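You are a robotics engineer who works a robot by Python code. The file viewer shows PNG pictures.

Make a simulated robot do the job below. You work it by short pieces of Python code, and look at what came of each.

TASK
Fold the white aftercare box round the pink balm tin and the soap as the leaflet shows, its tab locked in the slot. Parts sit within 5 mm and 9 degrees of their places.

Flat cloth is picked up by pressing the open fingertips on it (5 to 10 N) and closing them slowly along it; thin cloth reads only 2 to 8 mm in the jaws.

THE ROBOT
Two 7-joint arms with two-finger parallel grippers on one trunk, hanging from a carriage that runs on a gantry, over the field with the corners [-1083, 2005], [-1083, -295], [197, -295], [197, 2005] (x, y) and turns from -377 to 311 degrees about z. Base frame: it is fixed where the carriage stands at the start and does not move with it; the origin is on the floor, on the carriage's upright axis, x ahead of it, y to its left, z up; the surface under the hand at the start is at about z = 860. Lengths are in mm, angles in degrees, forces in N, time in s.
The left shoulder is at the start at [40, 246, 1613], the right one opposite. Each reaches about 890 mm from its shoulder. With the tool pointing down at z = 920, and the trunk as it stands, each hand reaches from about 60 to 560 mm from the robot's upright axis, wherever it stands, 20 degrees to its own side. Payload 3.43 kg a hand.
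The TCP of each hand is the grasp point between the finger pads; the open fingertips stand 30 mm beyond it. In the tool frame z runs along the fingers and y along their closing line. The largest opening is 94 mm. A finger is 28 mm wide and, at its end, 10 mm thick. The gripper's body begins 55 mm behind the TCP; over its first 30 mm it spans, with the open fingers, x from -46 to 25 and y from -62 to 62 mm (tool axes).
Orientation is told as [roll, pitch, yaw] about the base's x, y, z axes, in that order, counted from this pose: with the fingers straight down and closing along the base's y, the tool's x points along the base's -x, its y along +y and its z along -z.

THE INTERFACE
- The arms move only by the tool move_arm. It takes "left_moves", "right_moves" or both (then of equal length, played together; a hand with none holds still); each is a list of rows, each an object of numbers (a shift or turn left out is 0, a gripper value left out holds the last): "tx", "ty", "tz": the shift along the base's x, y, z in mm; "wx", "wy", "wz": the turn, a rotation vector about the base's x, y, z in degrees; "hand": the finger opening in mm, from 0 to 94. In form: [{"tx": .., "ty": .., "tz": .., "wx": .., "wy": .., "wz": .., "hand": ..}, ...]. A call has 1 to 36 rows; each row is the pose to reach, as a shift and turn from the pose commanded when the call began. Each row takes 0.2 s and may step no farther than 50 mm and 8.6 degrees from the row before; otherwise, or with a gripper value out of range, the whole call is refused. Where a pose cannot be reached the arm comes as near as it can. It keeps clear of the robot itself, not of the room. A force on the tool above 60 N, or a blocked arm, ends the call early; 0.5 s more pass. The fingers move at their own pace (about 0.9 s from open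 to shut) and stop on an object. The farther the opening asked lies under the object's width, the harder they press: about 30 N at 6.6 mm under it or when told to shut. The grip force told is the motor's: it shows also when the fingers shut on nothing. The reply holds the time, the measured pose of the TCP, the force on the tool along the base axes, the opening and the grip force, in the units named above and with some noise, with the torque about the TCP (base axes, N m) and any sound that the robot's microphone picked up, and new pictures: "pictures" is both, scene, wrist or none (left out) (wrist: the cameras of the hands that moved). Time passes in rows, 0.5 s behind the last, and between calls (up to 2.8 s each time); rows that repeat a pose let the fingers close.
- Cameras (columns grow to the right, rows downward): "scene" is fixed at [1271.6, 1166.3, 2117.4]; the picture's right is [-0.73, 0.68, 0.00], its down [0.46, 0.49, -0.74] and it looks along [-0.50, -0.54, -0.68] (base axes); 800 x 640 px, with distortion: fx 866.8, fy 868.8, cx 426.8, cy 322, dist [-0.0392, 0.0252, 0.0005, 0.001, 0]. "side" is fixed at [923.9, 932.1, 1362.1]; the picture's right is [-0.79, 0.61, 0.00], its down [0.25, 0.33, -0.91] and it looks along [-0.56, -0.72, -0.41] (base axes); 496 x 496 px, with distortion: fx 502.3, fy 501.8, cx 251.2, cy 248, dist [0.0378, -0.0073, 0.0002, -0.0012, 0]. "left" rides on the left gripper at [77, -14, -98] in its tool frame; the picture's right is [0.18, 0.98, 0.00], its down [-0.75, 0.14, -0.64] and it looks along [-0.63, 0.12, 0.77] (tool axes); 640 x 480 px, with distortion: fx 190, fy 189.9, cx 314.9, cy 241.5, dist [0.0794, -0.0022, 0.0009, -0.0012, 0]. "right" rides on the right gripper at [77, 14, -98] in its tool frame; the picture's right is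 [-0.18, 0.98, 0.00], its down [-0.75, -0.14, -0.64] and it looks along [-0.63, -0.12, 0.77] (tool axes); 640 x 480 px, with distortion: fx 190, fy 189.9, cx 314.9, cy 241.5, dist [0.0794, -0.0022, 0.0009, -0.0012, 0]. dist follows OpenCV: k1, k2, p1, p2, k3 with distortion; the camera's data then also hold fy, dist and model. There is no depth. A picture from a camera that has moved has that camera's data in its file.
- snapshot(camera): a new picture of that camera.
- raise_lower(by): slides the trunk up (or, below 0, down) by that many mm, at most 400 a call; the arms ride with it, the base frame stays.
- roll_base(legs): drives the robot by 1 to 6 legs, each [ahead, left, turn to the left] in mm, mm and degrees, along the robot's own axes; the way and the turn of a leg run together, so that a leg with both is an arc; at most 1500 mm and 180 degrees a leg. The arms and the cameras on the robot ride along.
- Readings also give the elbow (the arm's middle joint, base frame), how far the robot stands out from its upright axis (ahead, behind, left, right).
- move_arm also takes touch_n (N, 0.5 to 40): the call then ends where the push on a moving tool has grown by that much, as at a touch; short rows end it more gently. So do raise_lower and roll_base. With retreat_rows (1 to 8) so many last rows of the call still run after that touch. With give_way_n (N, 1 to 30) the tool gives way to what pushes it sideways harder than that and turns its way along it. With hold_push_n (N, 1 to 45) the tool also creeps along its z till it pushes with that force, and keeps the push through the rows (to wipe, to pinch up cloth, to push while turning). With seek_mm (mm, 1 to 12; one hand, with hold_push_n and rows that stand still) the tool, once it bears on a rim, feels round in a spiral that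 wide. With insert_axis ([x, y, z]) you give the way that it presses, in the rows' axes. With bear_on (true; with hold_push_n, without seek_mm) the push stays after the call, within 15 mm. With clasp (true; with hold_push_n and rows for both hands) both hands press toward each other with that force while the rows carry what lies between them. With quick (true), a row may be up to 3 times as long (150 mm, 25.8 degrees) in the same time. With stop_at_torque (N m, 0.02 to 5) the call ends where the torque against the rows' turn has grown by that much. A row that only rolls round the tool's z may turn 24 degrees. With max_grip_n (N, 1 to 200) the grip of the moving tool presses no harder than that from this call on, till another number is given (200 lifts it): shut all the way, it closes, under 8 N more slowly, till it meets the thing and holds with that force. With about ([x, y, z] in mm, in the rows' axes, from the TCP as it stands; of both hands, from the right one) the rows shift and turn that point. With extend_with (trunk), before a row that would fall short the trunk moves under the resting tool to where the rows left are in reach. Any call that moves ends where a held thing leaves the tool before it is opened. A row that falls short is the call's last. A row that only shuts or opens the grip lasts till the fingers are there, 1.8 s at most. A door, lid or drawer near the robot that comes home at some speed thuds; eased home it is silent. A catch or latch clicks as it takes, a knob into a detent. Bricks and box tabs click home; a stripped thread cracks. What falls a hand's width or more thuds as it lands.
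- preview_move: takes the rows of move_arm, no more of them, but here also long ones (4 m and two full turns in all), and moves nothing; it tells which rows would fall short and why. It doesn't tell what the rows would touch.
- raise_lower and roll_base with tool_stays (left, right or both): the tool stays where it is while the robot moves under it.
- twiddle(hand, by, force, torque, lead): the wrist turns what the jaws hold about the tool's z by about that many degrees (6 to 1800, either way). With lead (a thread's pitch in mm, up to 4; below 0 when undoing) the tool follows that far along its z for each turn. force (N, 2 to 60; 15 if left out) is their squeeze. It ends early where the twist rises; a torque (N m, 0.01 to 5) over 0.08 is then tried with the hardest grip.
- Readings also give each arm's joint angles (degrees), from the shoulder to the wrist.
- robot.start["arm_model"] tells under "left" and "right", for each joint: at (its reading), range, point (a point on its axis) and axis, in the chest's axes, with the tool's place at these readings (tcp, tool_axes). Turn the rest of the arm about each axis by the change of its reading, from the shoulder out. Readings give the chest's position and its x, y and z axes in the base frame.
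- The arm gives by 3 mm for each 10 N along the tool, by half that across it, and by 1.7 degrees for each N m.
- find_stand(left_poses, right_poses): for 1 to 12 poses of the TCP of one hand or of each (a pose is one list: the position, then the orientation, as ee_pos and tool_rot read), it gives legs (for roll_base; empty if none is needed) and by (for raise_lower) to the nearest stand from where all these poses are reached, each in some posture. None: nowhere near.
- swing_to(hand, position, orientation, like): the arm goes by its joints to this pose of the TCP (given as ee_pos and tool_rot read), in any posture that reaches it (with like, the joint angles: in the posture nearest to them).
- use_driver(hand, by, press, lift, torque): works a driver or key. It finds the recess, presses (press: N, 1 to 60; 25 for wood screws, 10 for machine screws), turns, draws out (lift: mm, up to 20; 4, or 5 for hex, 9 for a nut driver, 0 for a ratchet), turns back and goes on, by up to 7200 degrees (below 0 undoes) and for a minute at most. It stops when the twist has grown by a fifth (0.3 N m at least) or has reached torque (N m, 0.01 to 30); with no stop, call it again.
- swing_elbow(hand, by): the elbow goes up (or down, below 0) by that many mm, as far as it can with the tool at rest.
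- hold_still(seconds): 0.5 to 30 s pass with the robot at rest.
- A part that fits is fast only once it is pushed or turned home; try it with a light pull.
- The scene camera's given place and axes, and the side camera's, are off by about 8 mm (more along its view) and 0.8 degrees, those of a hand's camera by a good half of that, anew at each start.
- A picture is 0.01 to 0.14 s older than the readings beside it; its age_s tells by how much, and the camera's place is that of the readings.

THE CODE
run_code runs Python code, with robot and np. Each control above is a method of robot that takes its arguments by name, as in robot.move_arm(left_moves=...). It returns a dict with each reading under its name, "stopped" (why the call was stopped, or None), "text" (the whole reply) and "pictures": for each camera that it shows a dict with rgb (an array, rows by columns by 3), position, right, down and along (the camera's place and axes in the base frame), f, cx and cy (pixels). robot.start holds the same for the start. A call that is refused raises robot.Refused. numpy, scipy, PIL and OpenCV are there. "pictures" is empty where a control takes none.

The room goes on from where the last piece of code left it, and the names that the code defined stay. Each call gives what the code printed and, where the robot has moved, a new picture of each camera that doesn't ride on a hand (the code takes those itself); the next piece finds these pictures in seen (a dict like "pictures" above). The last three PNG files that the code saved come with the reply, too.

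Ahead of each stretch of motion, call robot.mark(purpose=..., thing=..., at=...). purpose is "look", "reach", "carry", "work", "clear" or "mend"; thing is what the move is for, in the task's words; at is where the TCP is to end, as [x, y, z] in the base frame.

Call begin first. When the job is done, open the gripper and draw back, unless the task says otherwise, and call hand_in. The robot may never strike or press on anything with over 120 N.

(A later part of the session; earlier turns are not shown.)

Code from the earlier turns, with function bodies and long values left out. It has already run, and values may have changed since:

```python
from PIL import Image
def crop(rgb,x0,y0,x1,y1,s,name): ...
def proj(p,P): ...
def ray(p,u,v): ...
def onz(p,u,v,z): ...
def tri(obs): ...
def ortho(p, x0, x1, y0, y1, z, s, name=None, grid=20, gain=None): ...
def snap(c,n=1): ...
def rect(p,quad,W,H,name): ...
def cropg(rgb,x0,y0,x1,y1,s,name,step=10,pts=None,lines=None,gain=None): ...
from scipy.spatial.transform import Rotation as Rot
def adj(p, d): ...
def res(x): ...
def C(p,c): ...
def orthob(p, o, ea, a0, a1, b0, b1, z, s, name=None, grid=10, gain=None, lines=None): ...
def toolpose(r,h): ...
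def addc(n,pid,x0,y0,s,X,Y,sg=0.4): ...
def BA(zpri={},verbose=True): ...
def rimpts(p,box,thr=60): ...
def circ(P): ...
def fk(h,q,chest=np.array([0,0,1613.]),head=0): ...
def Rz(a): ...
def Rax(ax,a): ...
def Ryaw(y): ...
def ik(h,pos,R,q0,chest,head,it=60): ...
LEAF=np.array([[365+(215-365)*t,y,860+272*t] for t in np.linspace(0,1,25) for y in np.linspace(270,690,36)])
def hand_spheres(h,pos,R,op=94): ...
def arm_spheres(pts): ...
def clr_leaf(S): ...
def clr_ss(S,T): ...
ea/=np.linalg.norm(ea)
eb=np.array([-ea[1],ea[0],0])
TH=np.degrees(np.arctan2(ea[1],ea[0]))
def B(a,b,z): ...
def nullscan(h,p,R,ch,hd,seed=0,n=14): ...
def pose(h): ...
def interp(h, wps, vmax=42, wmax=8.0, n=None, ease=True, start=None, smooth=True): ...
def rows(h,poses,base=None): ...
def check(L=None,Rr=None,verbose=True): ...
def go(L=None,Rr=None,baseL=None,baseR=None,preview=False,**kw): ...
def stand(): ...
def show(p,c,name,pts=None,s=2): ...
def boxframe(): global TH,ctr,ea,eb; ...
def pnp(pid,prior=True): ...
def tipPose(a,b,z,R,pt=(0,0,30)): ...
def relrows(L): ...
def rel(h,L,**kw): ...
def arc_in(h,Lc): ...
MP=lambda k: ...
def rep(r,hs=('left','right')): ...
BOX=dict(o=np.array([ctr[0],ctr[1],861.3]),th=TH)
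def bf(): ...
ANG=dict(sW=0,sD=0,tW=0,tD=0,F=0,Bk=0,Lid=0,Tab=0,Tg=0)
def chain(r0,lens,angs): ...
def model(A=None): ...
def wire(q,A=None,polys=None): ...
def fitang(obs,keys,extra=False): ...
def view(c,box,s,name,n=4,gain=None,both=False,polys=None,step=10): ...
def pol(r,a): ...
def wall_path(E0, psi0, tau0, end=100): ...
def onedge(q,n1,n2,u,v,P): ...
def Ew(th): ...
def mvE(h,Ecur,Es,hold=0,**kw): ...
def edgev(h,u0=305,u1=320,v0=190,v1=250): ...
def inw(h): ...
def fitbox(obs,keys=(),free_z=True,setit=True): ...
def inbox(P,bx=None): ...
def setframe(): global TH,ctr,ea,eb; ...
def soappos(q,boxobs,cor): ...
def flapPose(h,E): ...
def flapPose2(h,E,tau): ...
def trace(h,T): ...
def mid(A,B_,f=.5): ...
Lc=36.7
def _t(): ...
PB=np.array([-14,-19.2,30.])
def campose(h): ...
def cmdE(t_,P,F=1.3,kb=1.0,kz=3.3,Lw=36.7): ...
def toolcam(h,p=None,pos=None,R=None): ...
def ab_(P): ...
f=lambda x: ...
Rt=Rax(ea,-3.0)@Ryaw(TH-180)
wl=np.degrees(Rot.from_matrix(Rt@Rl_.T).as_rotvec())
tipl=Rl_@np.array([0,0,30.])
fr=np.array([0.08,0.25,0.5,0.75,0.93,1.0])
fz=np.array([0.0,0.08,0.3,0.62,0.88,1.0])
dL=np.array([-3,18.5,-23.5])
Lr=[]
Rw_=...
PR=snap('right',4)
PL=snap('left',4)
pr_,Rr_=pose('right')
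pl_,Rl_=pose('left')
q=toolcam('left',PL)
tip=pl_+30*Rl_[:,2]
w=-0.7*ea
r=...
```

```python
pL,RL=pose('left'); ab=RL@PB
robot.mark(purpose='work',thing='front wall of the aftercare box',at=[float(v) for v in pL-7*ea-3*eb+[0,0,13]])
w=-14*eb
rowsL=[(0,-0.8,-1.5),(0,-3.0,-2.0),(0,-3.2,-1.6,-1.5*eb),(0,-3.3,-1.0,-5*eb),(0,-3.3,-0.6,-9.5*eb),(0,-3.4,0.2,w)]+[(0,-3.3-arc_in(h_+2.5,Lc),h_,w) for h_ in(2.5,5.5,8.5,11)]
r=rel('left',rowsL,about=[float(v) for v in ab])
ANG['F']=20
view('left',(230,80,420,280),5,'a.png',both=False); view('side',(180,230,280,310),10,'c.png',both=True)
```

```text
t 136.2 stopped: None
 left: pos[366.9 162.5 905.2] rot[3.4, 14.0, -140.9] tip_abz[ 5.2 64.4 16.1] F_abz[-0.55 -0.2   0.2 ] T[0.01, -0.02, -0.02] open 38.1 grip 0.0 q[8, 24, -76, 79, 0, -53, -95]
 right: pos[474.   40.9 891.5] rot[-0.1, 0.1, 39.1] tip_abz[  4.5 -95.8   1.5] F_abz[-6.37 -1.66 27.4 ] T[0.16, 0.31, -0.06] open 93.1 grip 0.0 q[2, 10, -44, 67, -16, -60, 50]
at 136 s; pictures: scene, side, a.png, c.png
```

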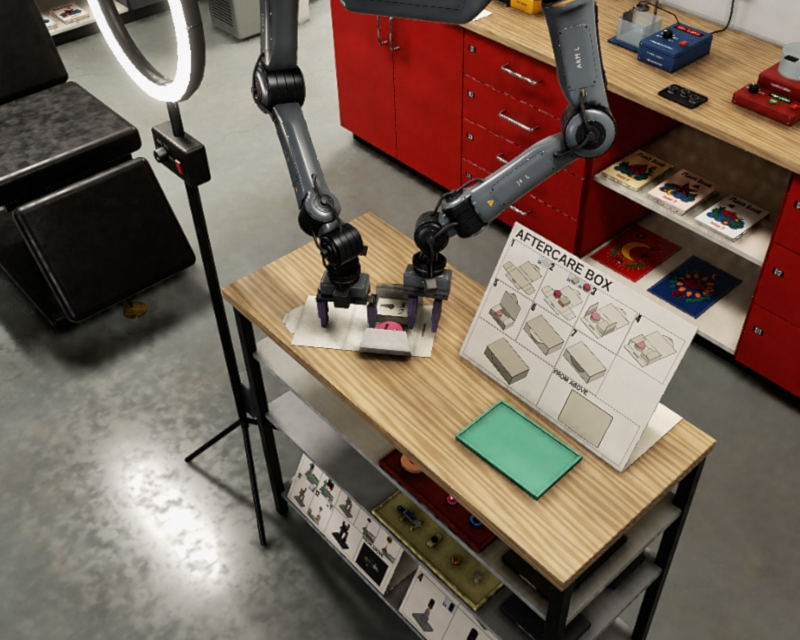

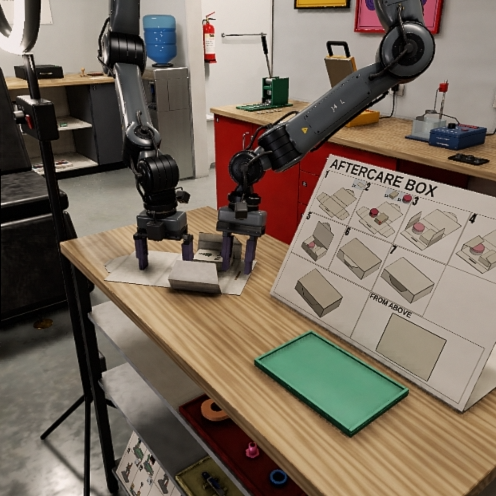

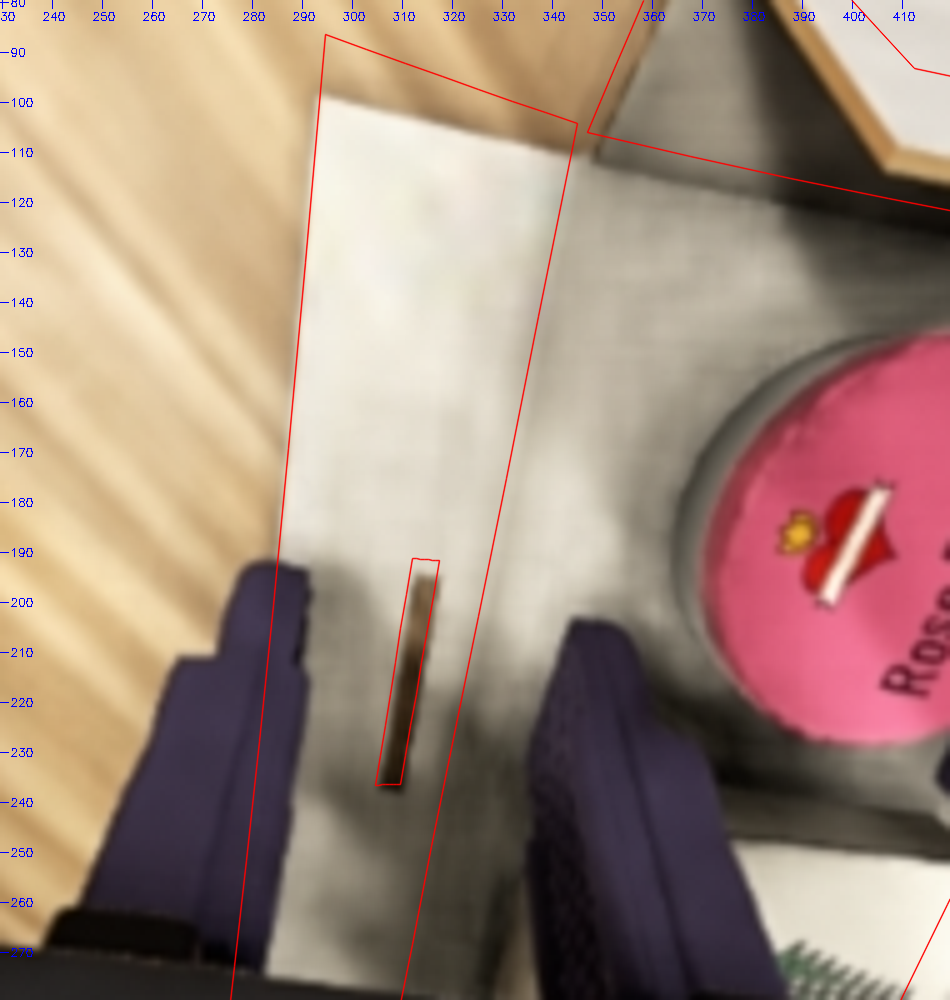

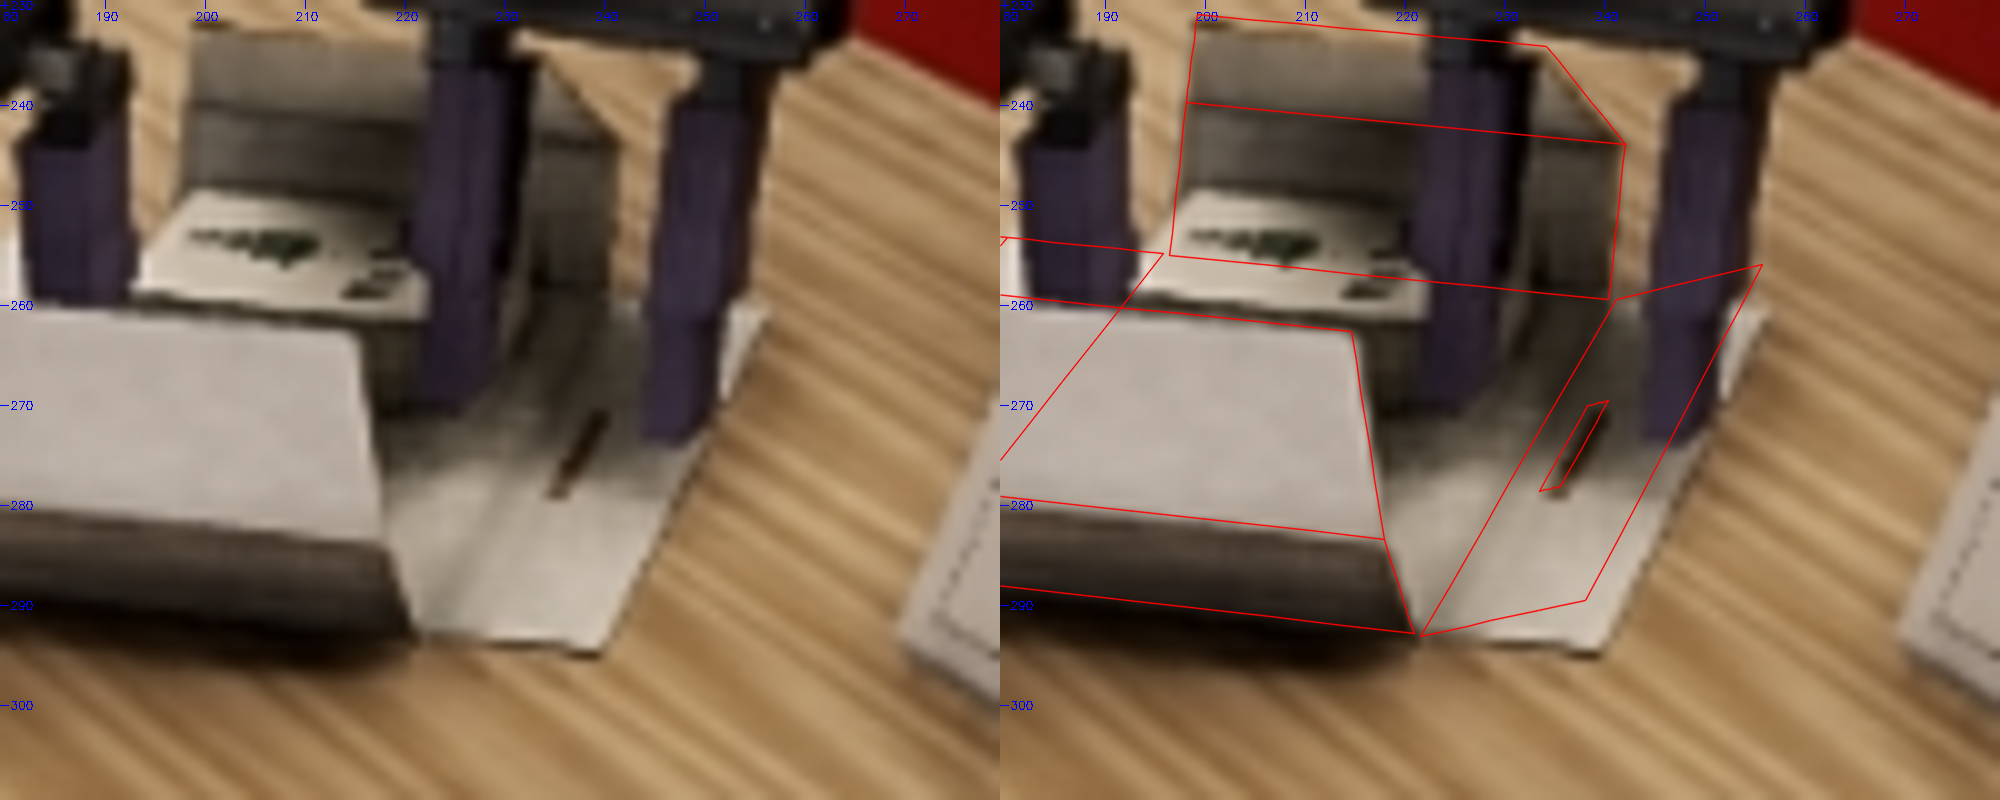

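```python
ANG['F']=0
pl_,Rl_=pose('left')
Rt=Rax(ea,-3.3)@Ryaw(-139.0)
wl=np.degrees(Rot.from_matrix(Rt@Rl_.T).as_rotvec()); tipl=Rl_@np.array([0,0,30.])
def tiprows(dL,wl,tipl,fr,fz,hand=None):
    out=[]
    for f_,g_ in zip(fr,fz):
        Rw=Rot.from_rotvec(np.radians(wl*f_)).as_matrix(); sh=tipl-Rw@tipl
        out.append((dL[0]*f_+sh@ea,dL[1]*f_+sh@eb,dL[2]*g_+sh[2],wl*f_,hand))
    return out
Lr=tiprows(np.array([1.0,10.0,-11.0]),wl,tipl,[0.3,0.65,0.9,1,1,1,1,1],[0.1,0.4,0.75,1,1.14,1.28,1.42,1.56])
robot.mark(purpose='mend',thing='front wall of the aftercare box',at=[float(v) for v in pl_+8*ea+8*eb-[0,0,13]])
r=rel('left',Lr,touch_n=2.5)
view('left',(250,160,390,260),8,'a.png')
if r['stopped']:
    r=rel('left',[(0,-1.5,0.3),(0,-3,0.3),(0,-4.5,0.3),(0,-6,0.3),(0,-7.5,0.3),(0,-9,0.3)],touch_n=4.5)
    view('left',(250,160,390,260),8,'b.png')
P_flat=snap('left',6)
```

```text
t 138.5 stopped: stopped in row 8 (left hand): the force on the tool changed by as much
 left: pos[366.9 176.9 891.2] rot[3.0, -0.1, -138.9] tip_abz[ 7.  75.8  1.2] F_abz[-0.68  0.43 -0.5 ] T[0.0, 0.0, -0.01] open 38.1 grip 0.0 q[6, 19, -57, 71, -27, -52, -89]
 right: pos[474.   41.  891.5] rot[-0.1, 0.1, 39.1] tip_abz[  4.6 -95.7   1.5] F_abz[-7.2  -1.89 27.2 ] T[0.17, 0.3, -0.02] open 93.1 grip 0.1 q[2, 10, -44, 67, -16, -60, 50]
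t 140.3 stopped: stopped in row 6 (left hand): the force on the tool changed by as much
 left: pos[369.4 171.9 892.3] rot[2.8, 0.0, -139.1] tip_abz[ 5.9 70.4  2.3] F_abz[ 0.11  3.   -0.1 ] T[0.1, 0.03, -0.04] open 38.6 grip 0.6 q[6, 18, -57, 71, -27, -53, -89]
 right: pos[474.1  41.1 891.5] rot[-0.1, 0.1, 39.1] tip_abz[  4.7 -95.7   1.5] F_abz[-6.84 -2.56 27.1 ] T[0.23, 0.35, -0.02] open 93.1 grip 0.1 q[2, 10, -44, 67, -16, -60, 50]
at 140 s; pictures: scene, side, a.png, b.png
```

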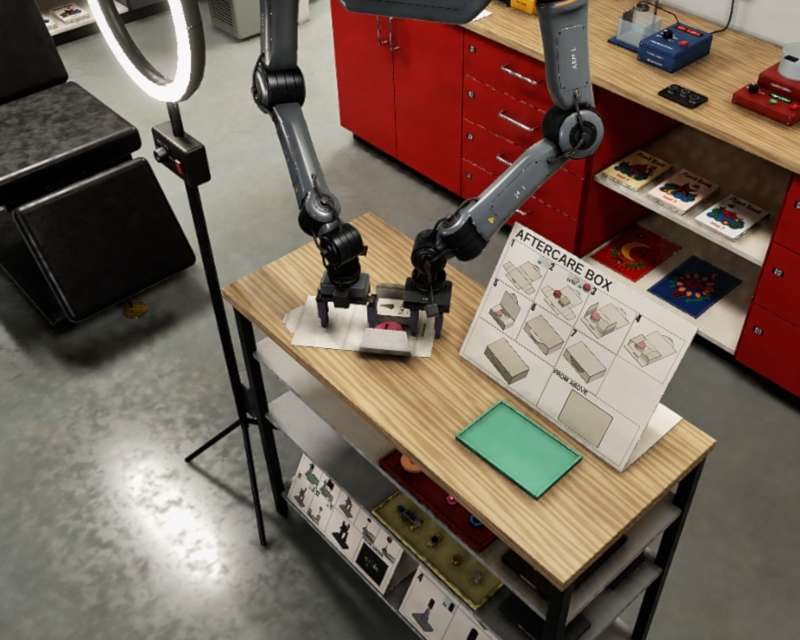

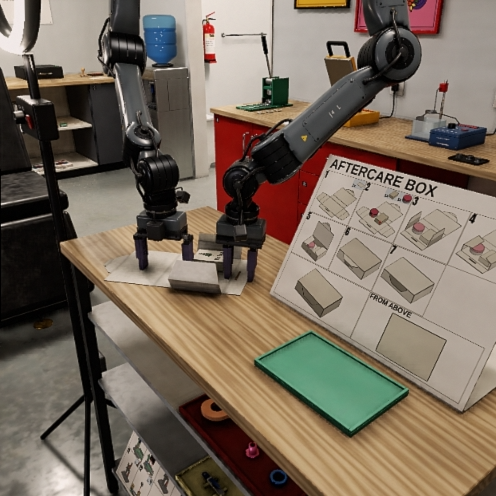

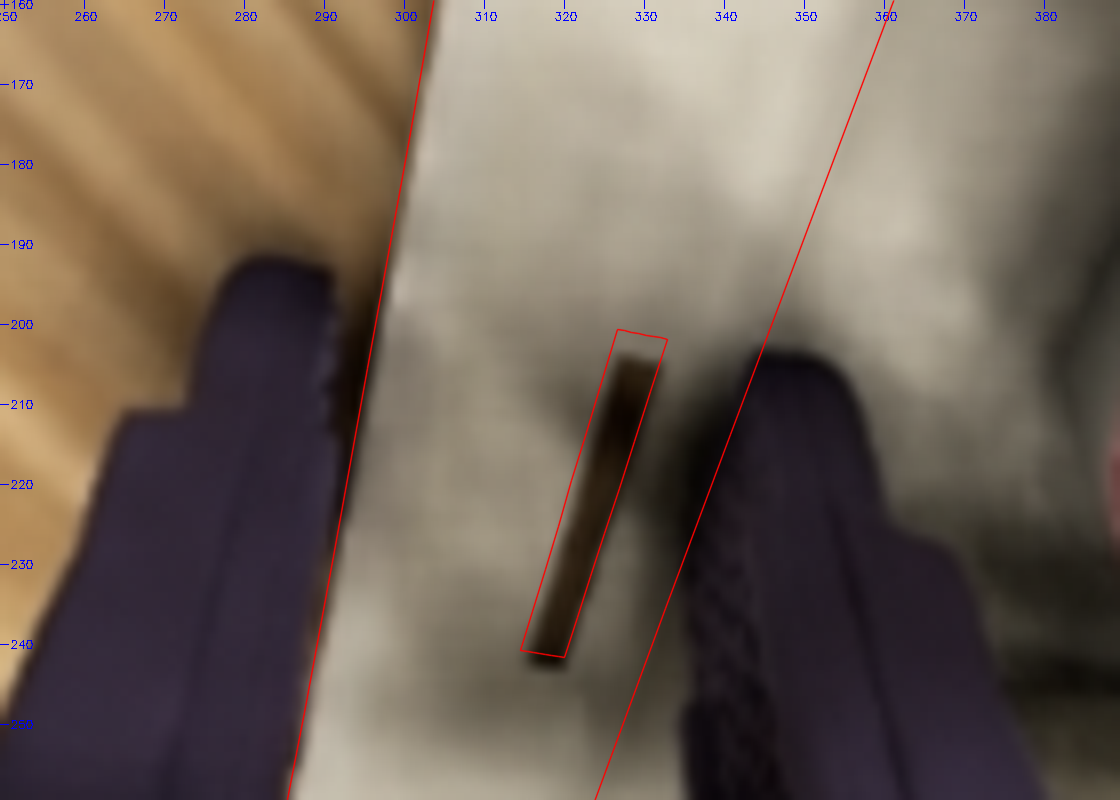

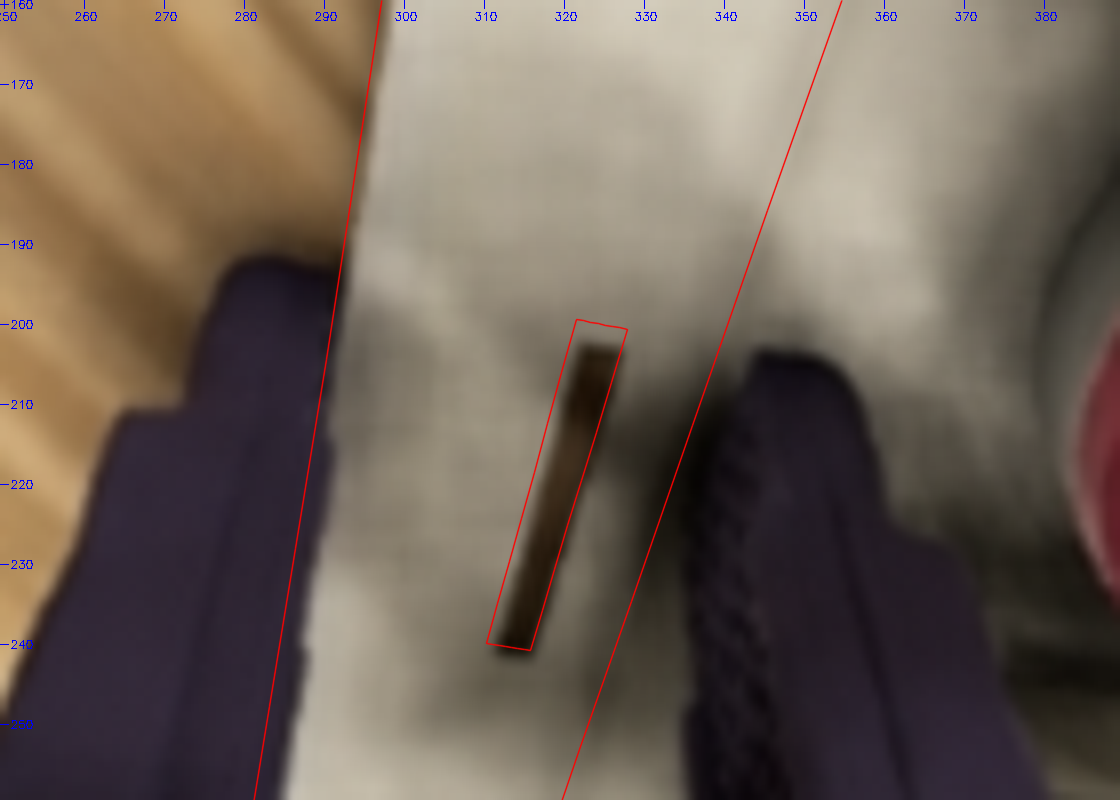

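```python
def wallang(p,h='left',pose_=None,dbg=None):
    pos,R=pose_ or pose(h); q=toolcam(h,p,pos,R); g=p['rgb'][...,2].astype(float)
    # search along the wall's tin-side edge
    best=None
    from scipy.ndimage import map_coordinates,gaussian_filter
    g=gaussian_filter(g,0.7); ls=np.linspace(6,31,26)
    def score(da,db,t_):
        P=np.array([BOX['o']+(80+da)*ea+(54.6+db+l*np.cos(np.radians(t_)))*eb+[0,0,l*np.sin(np.radians(t_))] for l in ls]); uv=proj(q,P)
        return (map_coordinates(g,[uv[:,1]+1,uv[:,0]],order=1)-map_coordinates(g,[uv[:,1]-1,uv[:,0]],order=1)).mean()
    S=[(score(da,0,t_),da,t_) for da in np.arange(-9,3,0.5) for t_ in np.arange(-4,60,1.5)]; _,da,t_=max(S)
    from scipy.optimize import minimize
    s=minimize(lambda x:-score(x[0],0,x[1]),[da,t_],method='Nelder-Mead'); return s.x.round(2),round(-s.fun,1)
print('flat',wallang(P_flat))
pL,RL=pose('left'); PA=np.array([14,-19.2,30.]); ab=RL@PA
robot.mark(purpose='work',thing='front wall of the aftercare box',at=[float(v) for v in pL+7*ea+[0,0,3]])
rowsL=[(0,-0.8,-1.3),(0,-2.6,-1.8),(0,-2.8,-1.5,1.5*eb),(0,-2.9,-1.0,4.5*eb),(0,-3.1,-0.7,8*eb),(0,-3.4,-0.5,11.5*eb),(0,-3.6,-0.3,14*eb)]
r=rel('left',rowsL,about=[float(v) for v in ab])
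p=snap('left',6); res=wallang(p); print(res); ANG['F']=res[0][1]
view('left',(230,40,420,280),4,'a.png',both=False); view('side',(180,230,280,310),10,'c.png',both=True)
```

```text
flat (array([-4.18, 15.09]), np.float64(86.3))
t 142.0 stopped: None
 left: pos[376.9 178.1 893.6] rot[2.1, -14.3, -138.8] tip_abz[ 8.2 70.6  4.5] F_abz[0.24 5.21 1.1 ] T[0.13, 0.0, -0.07] open 39.0 grip 2.9 q[10, 10, -43, 56, -50, -54, -86]
 right: pos[474.2  41.1 891.5] rot[-0.1, 0.1, 39.1] tip_abz[  4.8 -95.8   1.5] F_abz[-5.78 -3.16 28.7 ] T[0.21, 0.34, -0.02] open 93.2 grip 0.0 q[1, 10, -44, 67, -16, -60, 50]
(array([-3.65,  3.69]), np.float64(79.5))
at 142 s; pictures: scene, side, a.png, c.png
```

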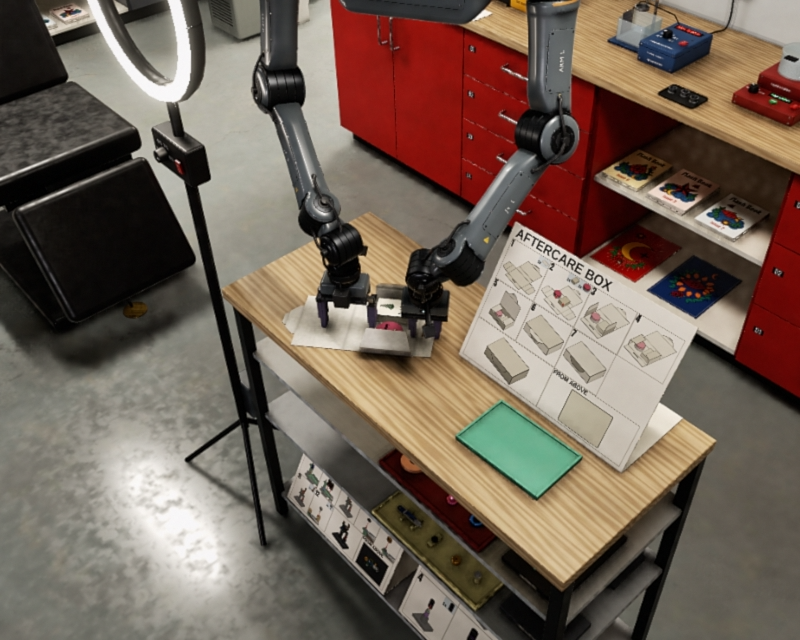

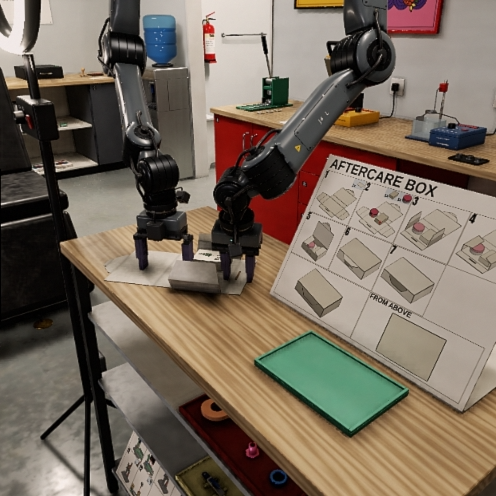

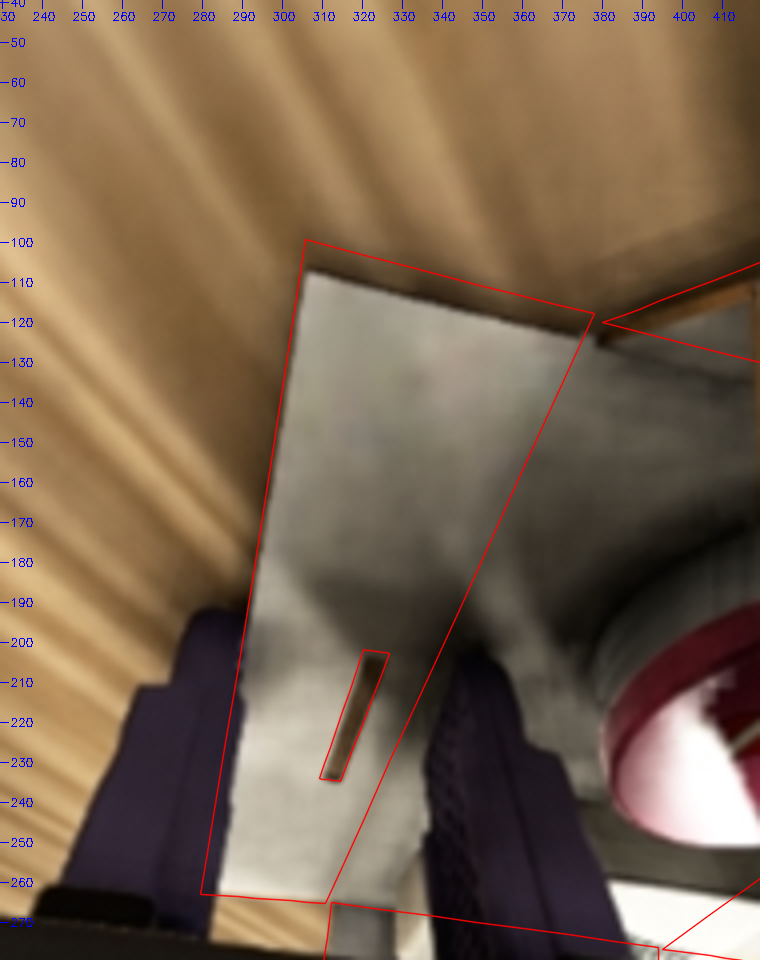

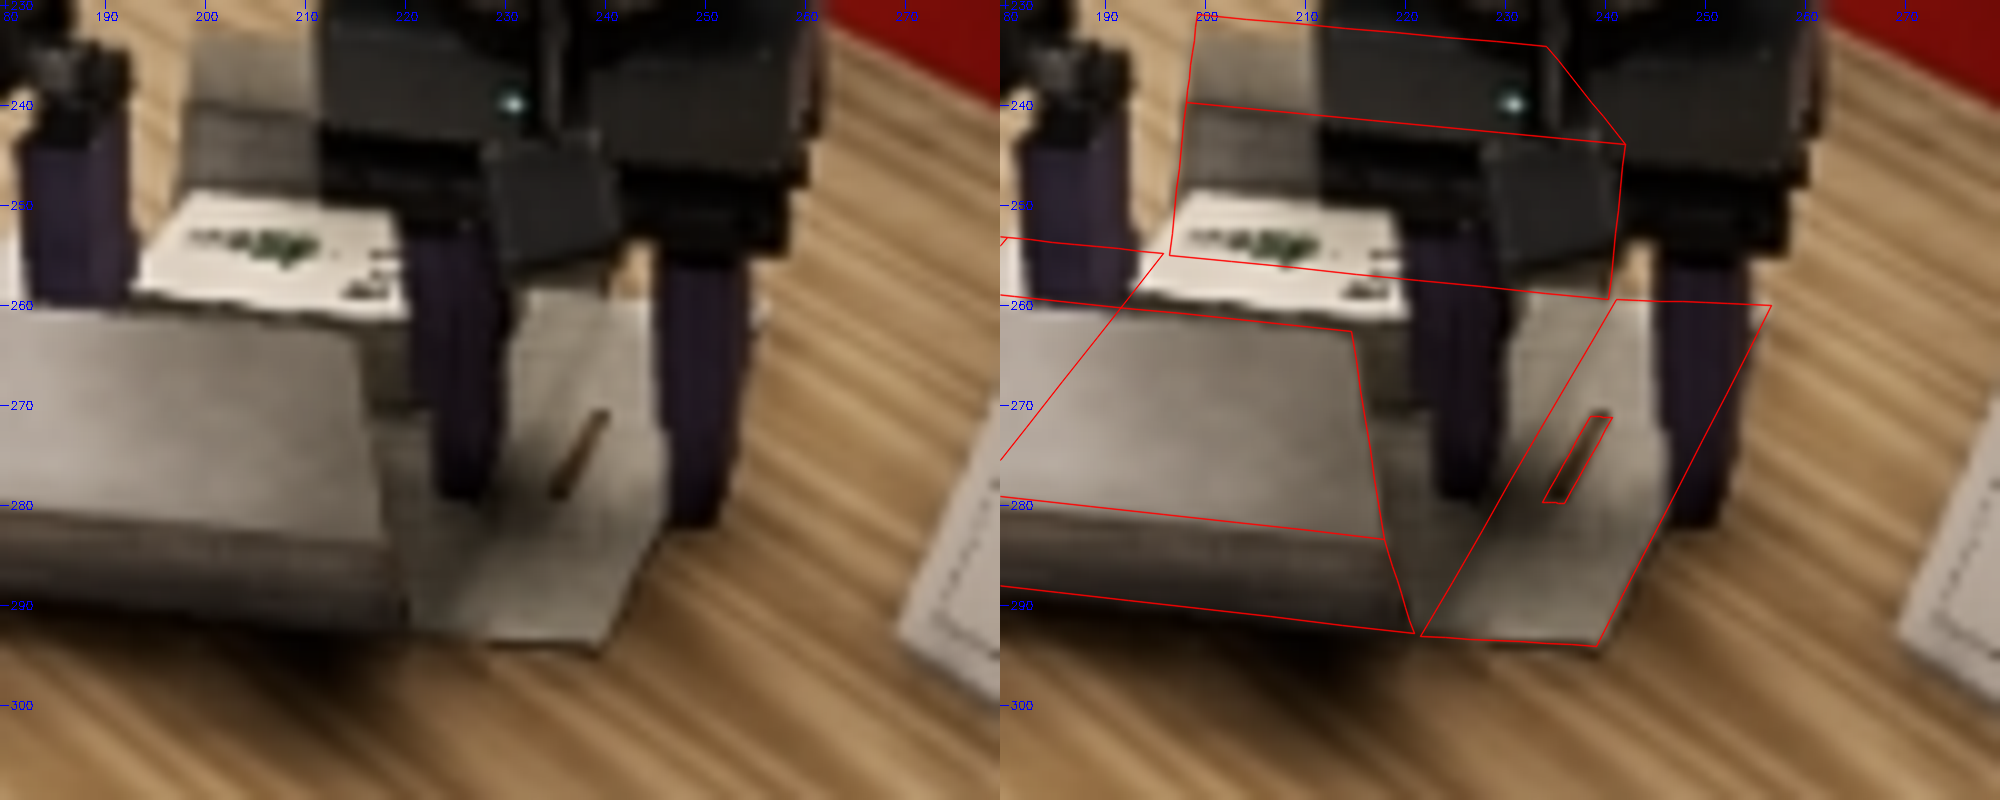

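```python
ANG['F']=0
p=snap('right',6); PR1=p
Image.fromarray(cropg(p['rgb'],440,20,640,290,4.5,None)).save('a.png')
s=snap('side',12); Image.fromarray(cropg(s['rgb'],210,275,255,305,24,None,step=5)).save('b.png')
sc=snap('scene',8); Image.fromarray(cropg(sc['rgb'],395,325,450,365,20,None,step=5)).save('c.png')
```

```text
at 142 s; pictures: a.png, b.png, c.png
```

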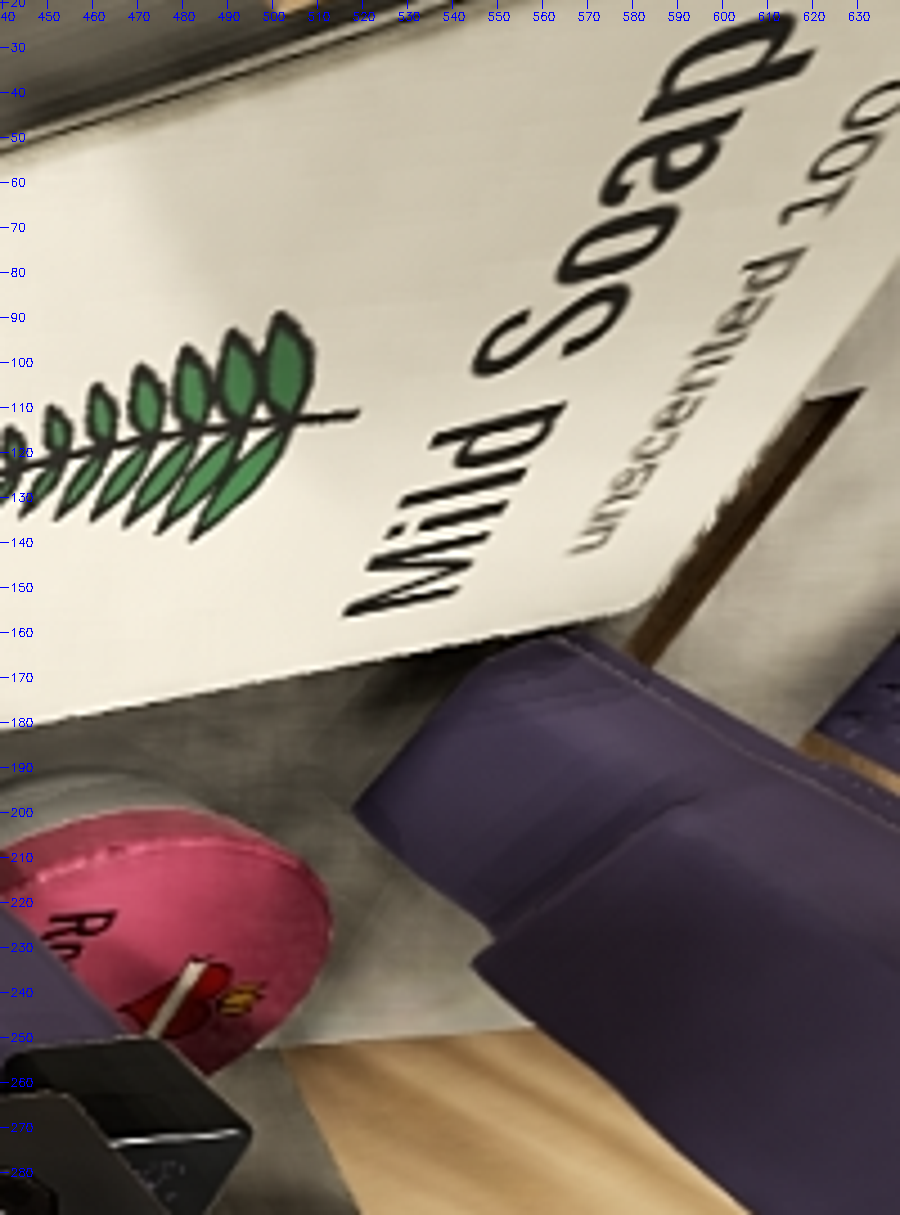

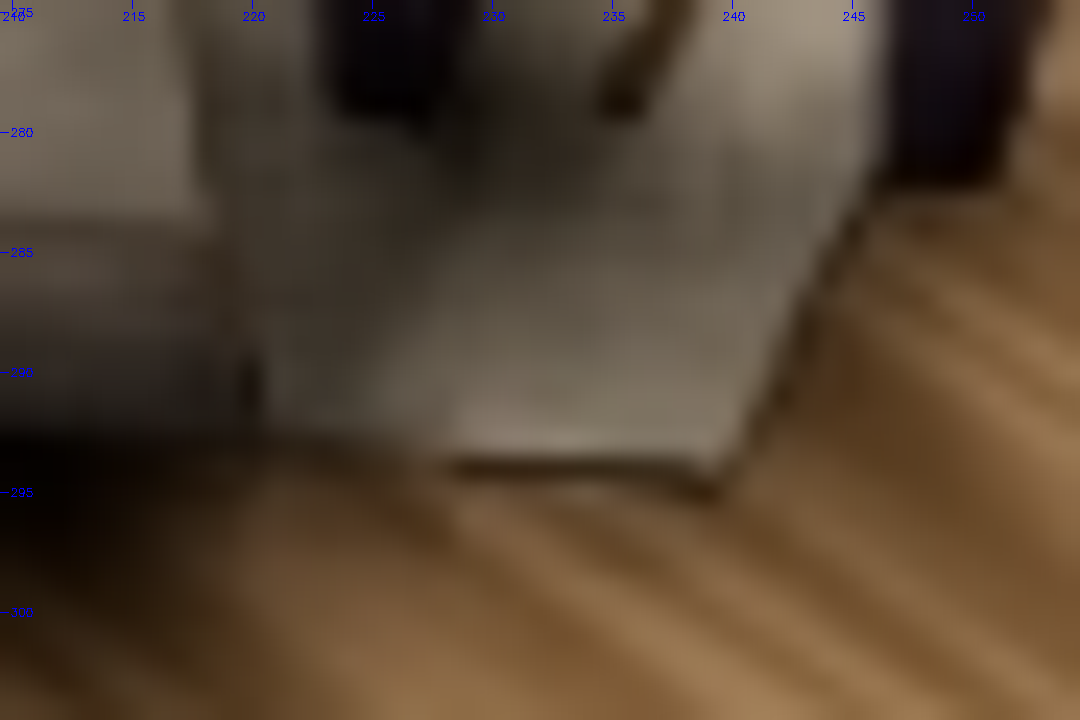

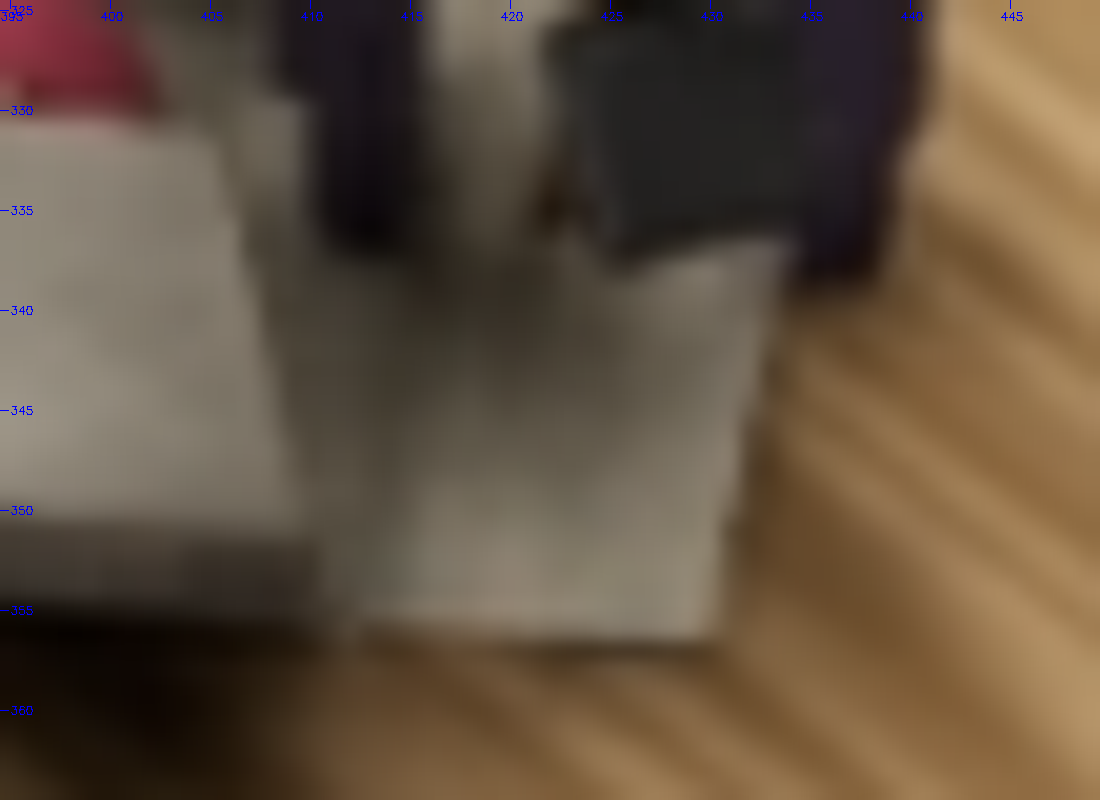

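```python
pl_,Rl_=pose('left')
RX=Rax(ea,1.5)@Ryaw(TH-90)
XF=np.array([-14,0,30.])
def pathX(a_):
    R1=Rax(eb,4)@Ryaw(TH-160); R2=Ryaw(TH-122); R3=Rax(ea,1)@Ryaw(TH-100)
    return interp('left',[(tipPose(-8,75,16,R1),R1,6),(tipPose(a_-6,78,20,R2),R2,6),(tipPose(a_-4,92,16,R3),R3,6),(tipPose(a_,93.5,7,RX,XF),RX,6)],wmax=8.4)
for a_ in(-25,-35,-45,-55):
    T=pathX(a_); print(a_,len(T)); check(T); check(T[-1:])
    S=hand_spheres('left',T[-1][0],T[-1][1],6); print(' cam',S[-1].round(),clr_leaf(S).round())
print(LEAF.min(0),LEAF.max(0),len(LEAF))
p=snap('scene',4); q=C(p,'scene'); 
im=cropg(p['rgb'],380,170,720,500,3.5,None,step=20,pts=proj(q,LEAF[LEAF[:,1]<275])); Image.fromarray(im).save('a.png')
```

```text
-25 13
rows 13 clear leafL/leafR/arms [ 20. 187.  38.] ikerr 0.1 margin 33 q {'left': [-13.0, 12.0, -36.0, 79.0, -1.0, -62.0, -43.0], 'right': [2.0, 10.0, -45.0, 67.0, -16.0, -60.0, 50.0]}
rows 1 clear leafL/leafR/arms [ 22. 187.  81.] ikerr 0.0 margin 33 q {'left': [-13.0, 13.0, -37.0, 79.0, -2.0, -62.0, -41.0], 'right': [2.0, 10.0, -45.0, 67.0, -16.0, -60.0, 50.0]}
 cam [ 262.  234. 1006.   20.] 22.0
-35 13
rows 13 clear leafL/leafR/arms [ 25. 187.  38.] ikerr 0.1 margin 33 q {'left': [-14.0, 12.0, -37.0, 80.0, -0.0, -62.0, -42.0], 'right': [2.0, 10.0, -45.0, 67.0, -16.0, -60.0, 50.0]}
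rows 1 clear leafL/leafR/arms [ 30. 187.  84.] ikerr 0.0 margin 33 q {'left': [-14.0, 13.0, -38.0, 80.0, -1.0, -62.0, -40.0], 'right': [2.0, 10.0, -45.0, 67.0, -16.0, -60.0, 50.0]}
 cam [ 254.  227. 1006.   20.] 30.0
-45 13
rows 13 clear leafL/leafR/arms [ 28. 187.  38.] ikerr 0.1 margin 33 q {'left': [-15.0, 13.0, -38.0, 81.0, 1.0, -62.0, -42.0], 'right': [2.0, 10.0, -45.0, 67.0, -16.0, -60.0, 50.0]}
rows 1 clear leafL/leafR/arms [ 40. 187.  87.] ikerr 0.0 margin 33 q {'left': [-15.0, 14.0, -39.0, 81.0, -0.0, -62.0, -40.0], 'right': [2.0, 10.0, -45.0, 67.0, -16.0, -60.0, 50.0]}
 cam [ 246.  221. 1006.   20.] 40.0
-55 13
rows 13 clear leafL/leafR/arms [ 28. 187.  38.] ikerr 0.1 margin 33 q {'left': [-16.0, 14.0, -40.0, 81.0, 2.0, -62.0, -42.0], 'right': [2.0, 10.0, -45.0, 67.0, -16.0, -60.0, 50.0]}
rows 1 clear leafL/leafR/arms [ 48. 187.  91.] ikerr 0.0 margin 33 q {'left': [-15.0, 14.0, -40.0, 81.0, 1.0, -62.0, -40.0], 'right': [2.0, 10.0, -45.0, 67.0, -16.0, -60.0, 50.0]}
 cam [ 238.  215. 1006.   20.] 49.0
[215. 270. 860.] [ 365.  690. 1132.] 900
at 142 s; pictures: a.png
```

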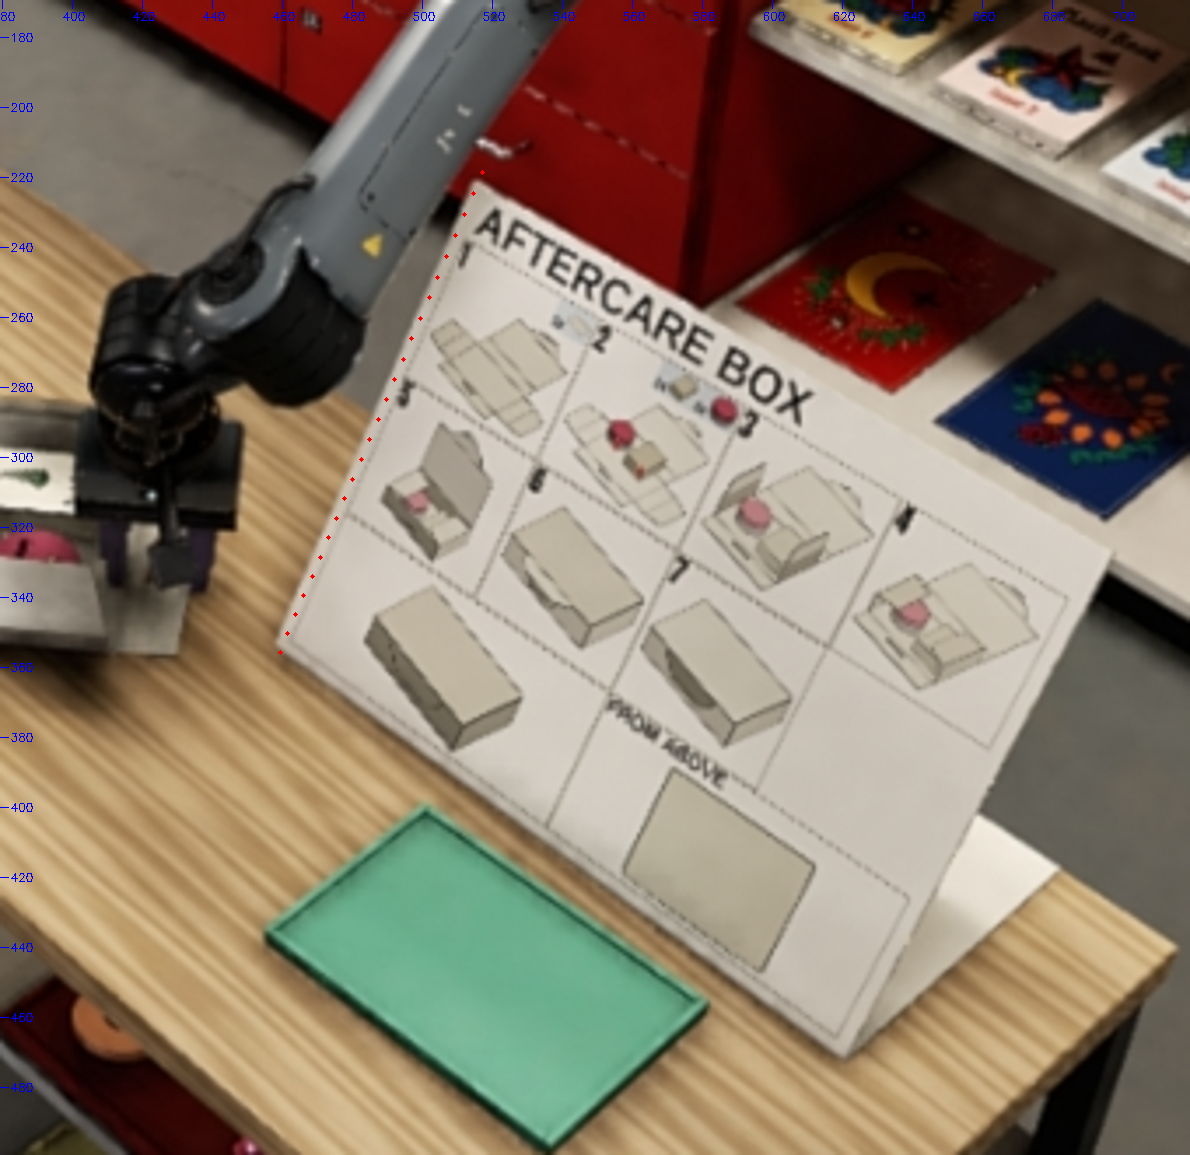

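```python
pl_,Rl_=pose('left'); base=(pl_-4.5*eb,Rax(ea,-0.9)@Rl_)
R1=Rax(eb,5)@Ryaw(TH-162); R2=Ryaw(TH-122); R3=Rax(ea,1)@Ryaw(TH-100); a_=-28
T=interp('left',[(tipPose(0,79,15,R1),R1,4),(tipPose(a_-5,80,19,R2),R2,4),(tipPose(a_-3,94,15,R3),R3,4),(tipPose(a_,94,7,RX,XF),RX,4)],wmax=8.2,start=(pl_,base[1]))
T[0]=(T[0][0],T[0][1],None)
check(T)
robot.mark(purpose='mend',thing='front wall of the aftercare box',at=[float(v) for v in T[-1][0]])
r=go(T,None,baseL=base)
view('left',(200,120,440,320),5,'a.png'); view('side',(180,200,300,310),8,'c.png')
p=snap('right',6); PR2=p; Image.fromarray(cropg(p['rgb'],440,20,640,290,4.5,None)).save('b.png')
```

```text
rows 13 clear leafL/leafR/arms [ 19. 187.  41.] ikerr 0.1 margin 33 q {'left': [-13.0, 12.0, -37.0, 79.0, -1.0, -62.0, -42.0], 'right': [2.0, 10.0, -45.0, 67.0, -16.0, -60.0, 50.0]}
t 144.9 stopped: None
 left: pos[319.4 177.  897.6] rot[-0.2, 1.5, -50.9] tip_abz[-29.9 108.1   7.6] F_abz[-0.87  0.19  0.5 ] T[-0.02, -0.01, -0.02] open 4.8 grip 0.1 q[-14, 12, -37, 79, -1, -62, -42]
["left joints allow a turn about the tool's z of: [250.0, -90.0]"]
at 145 s; pictures: scene, side, a.png, c.png, b.png
```

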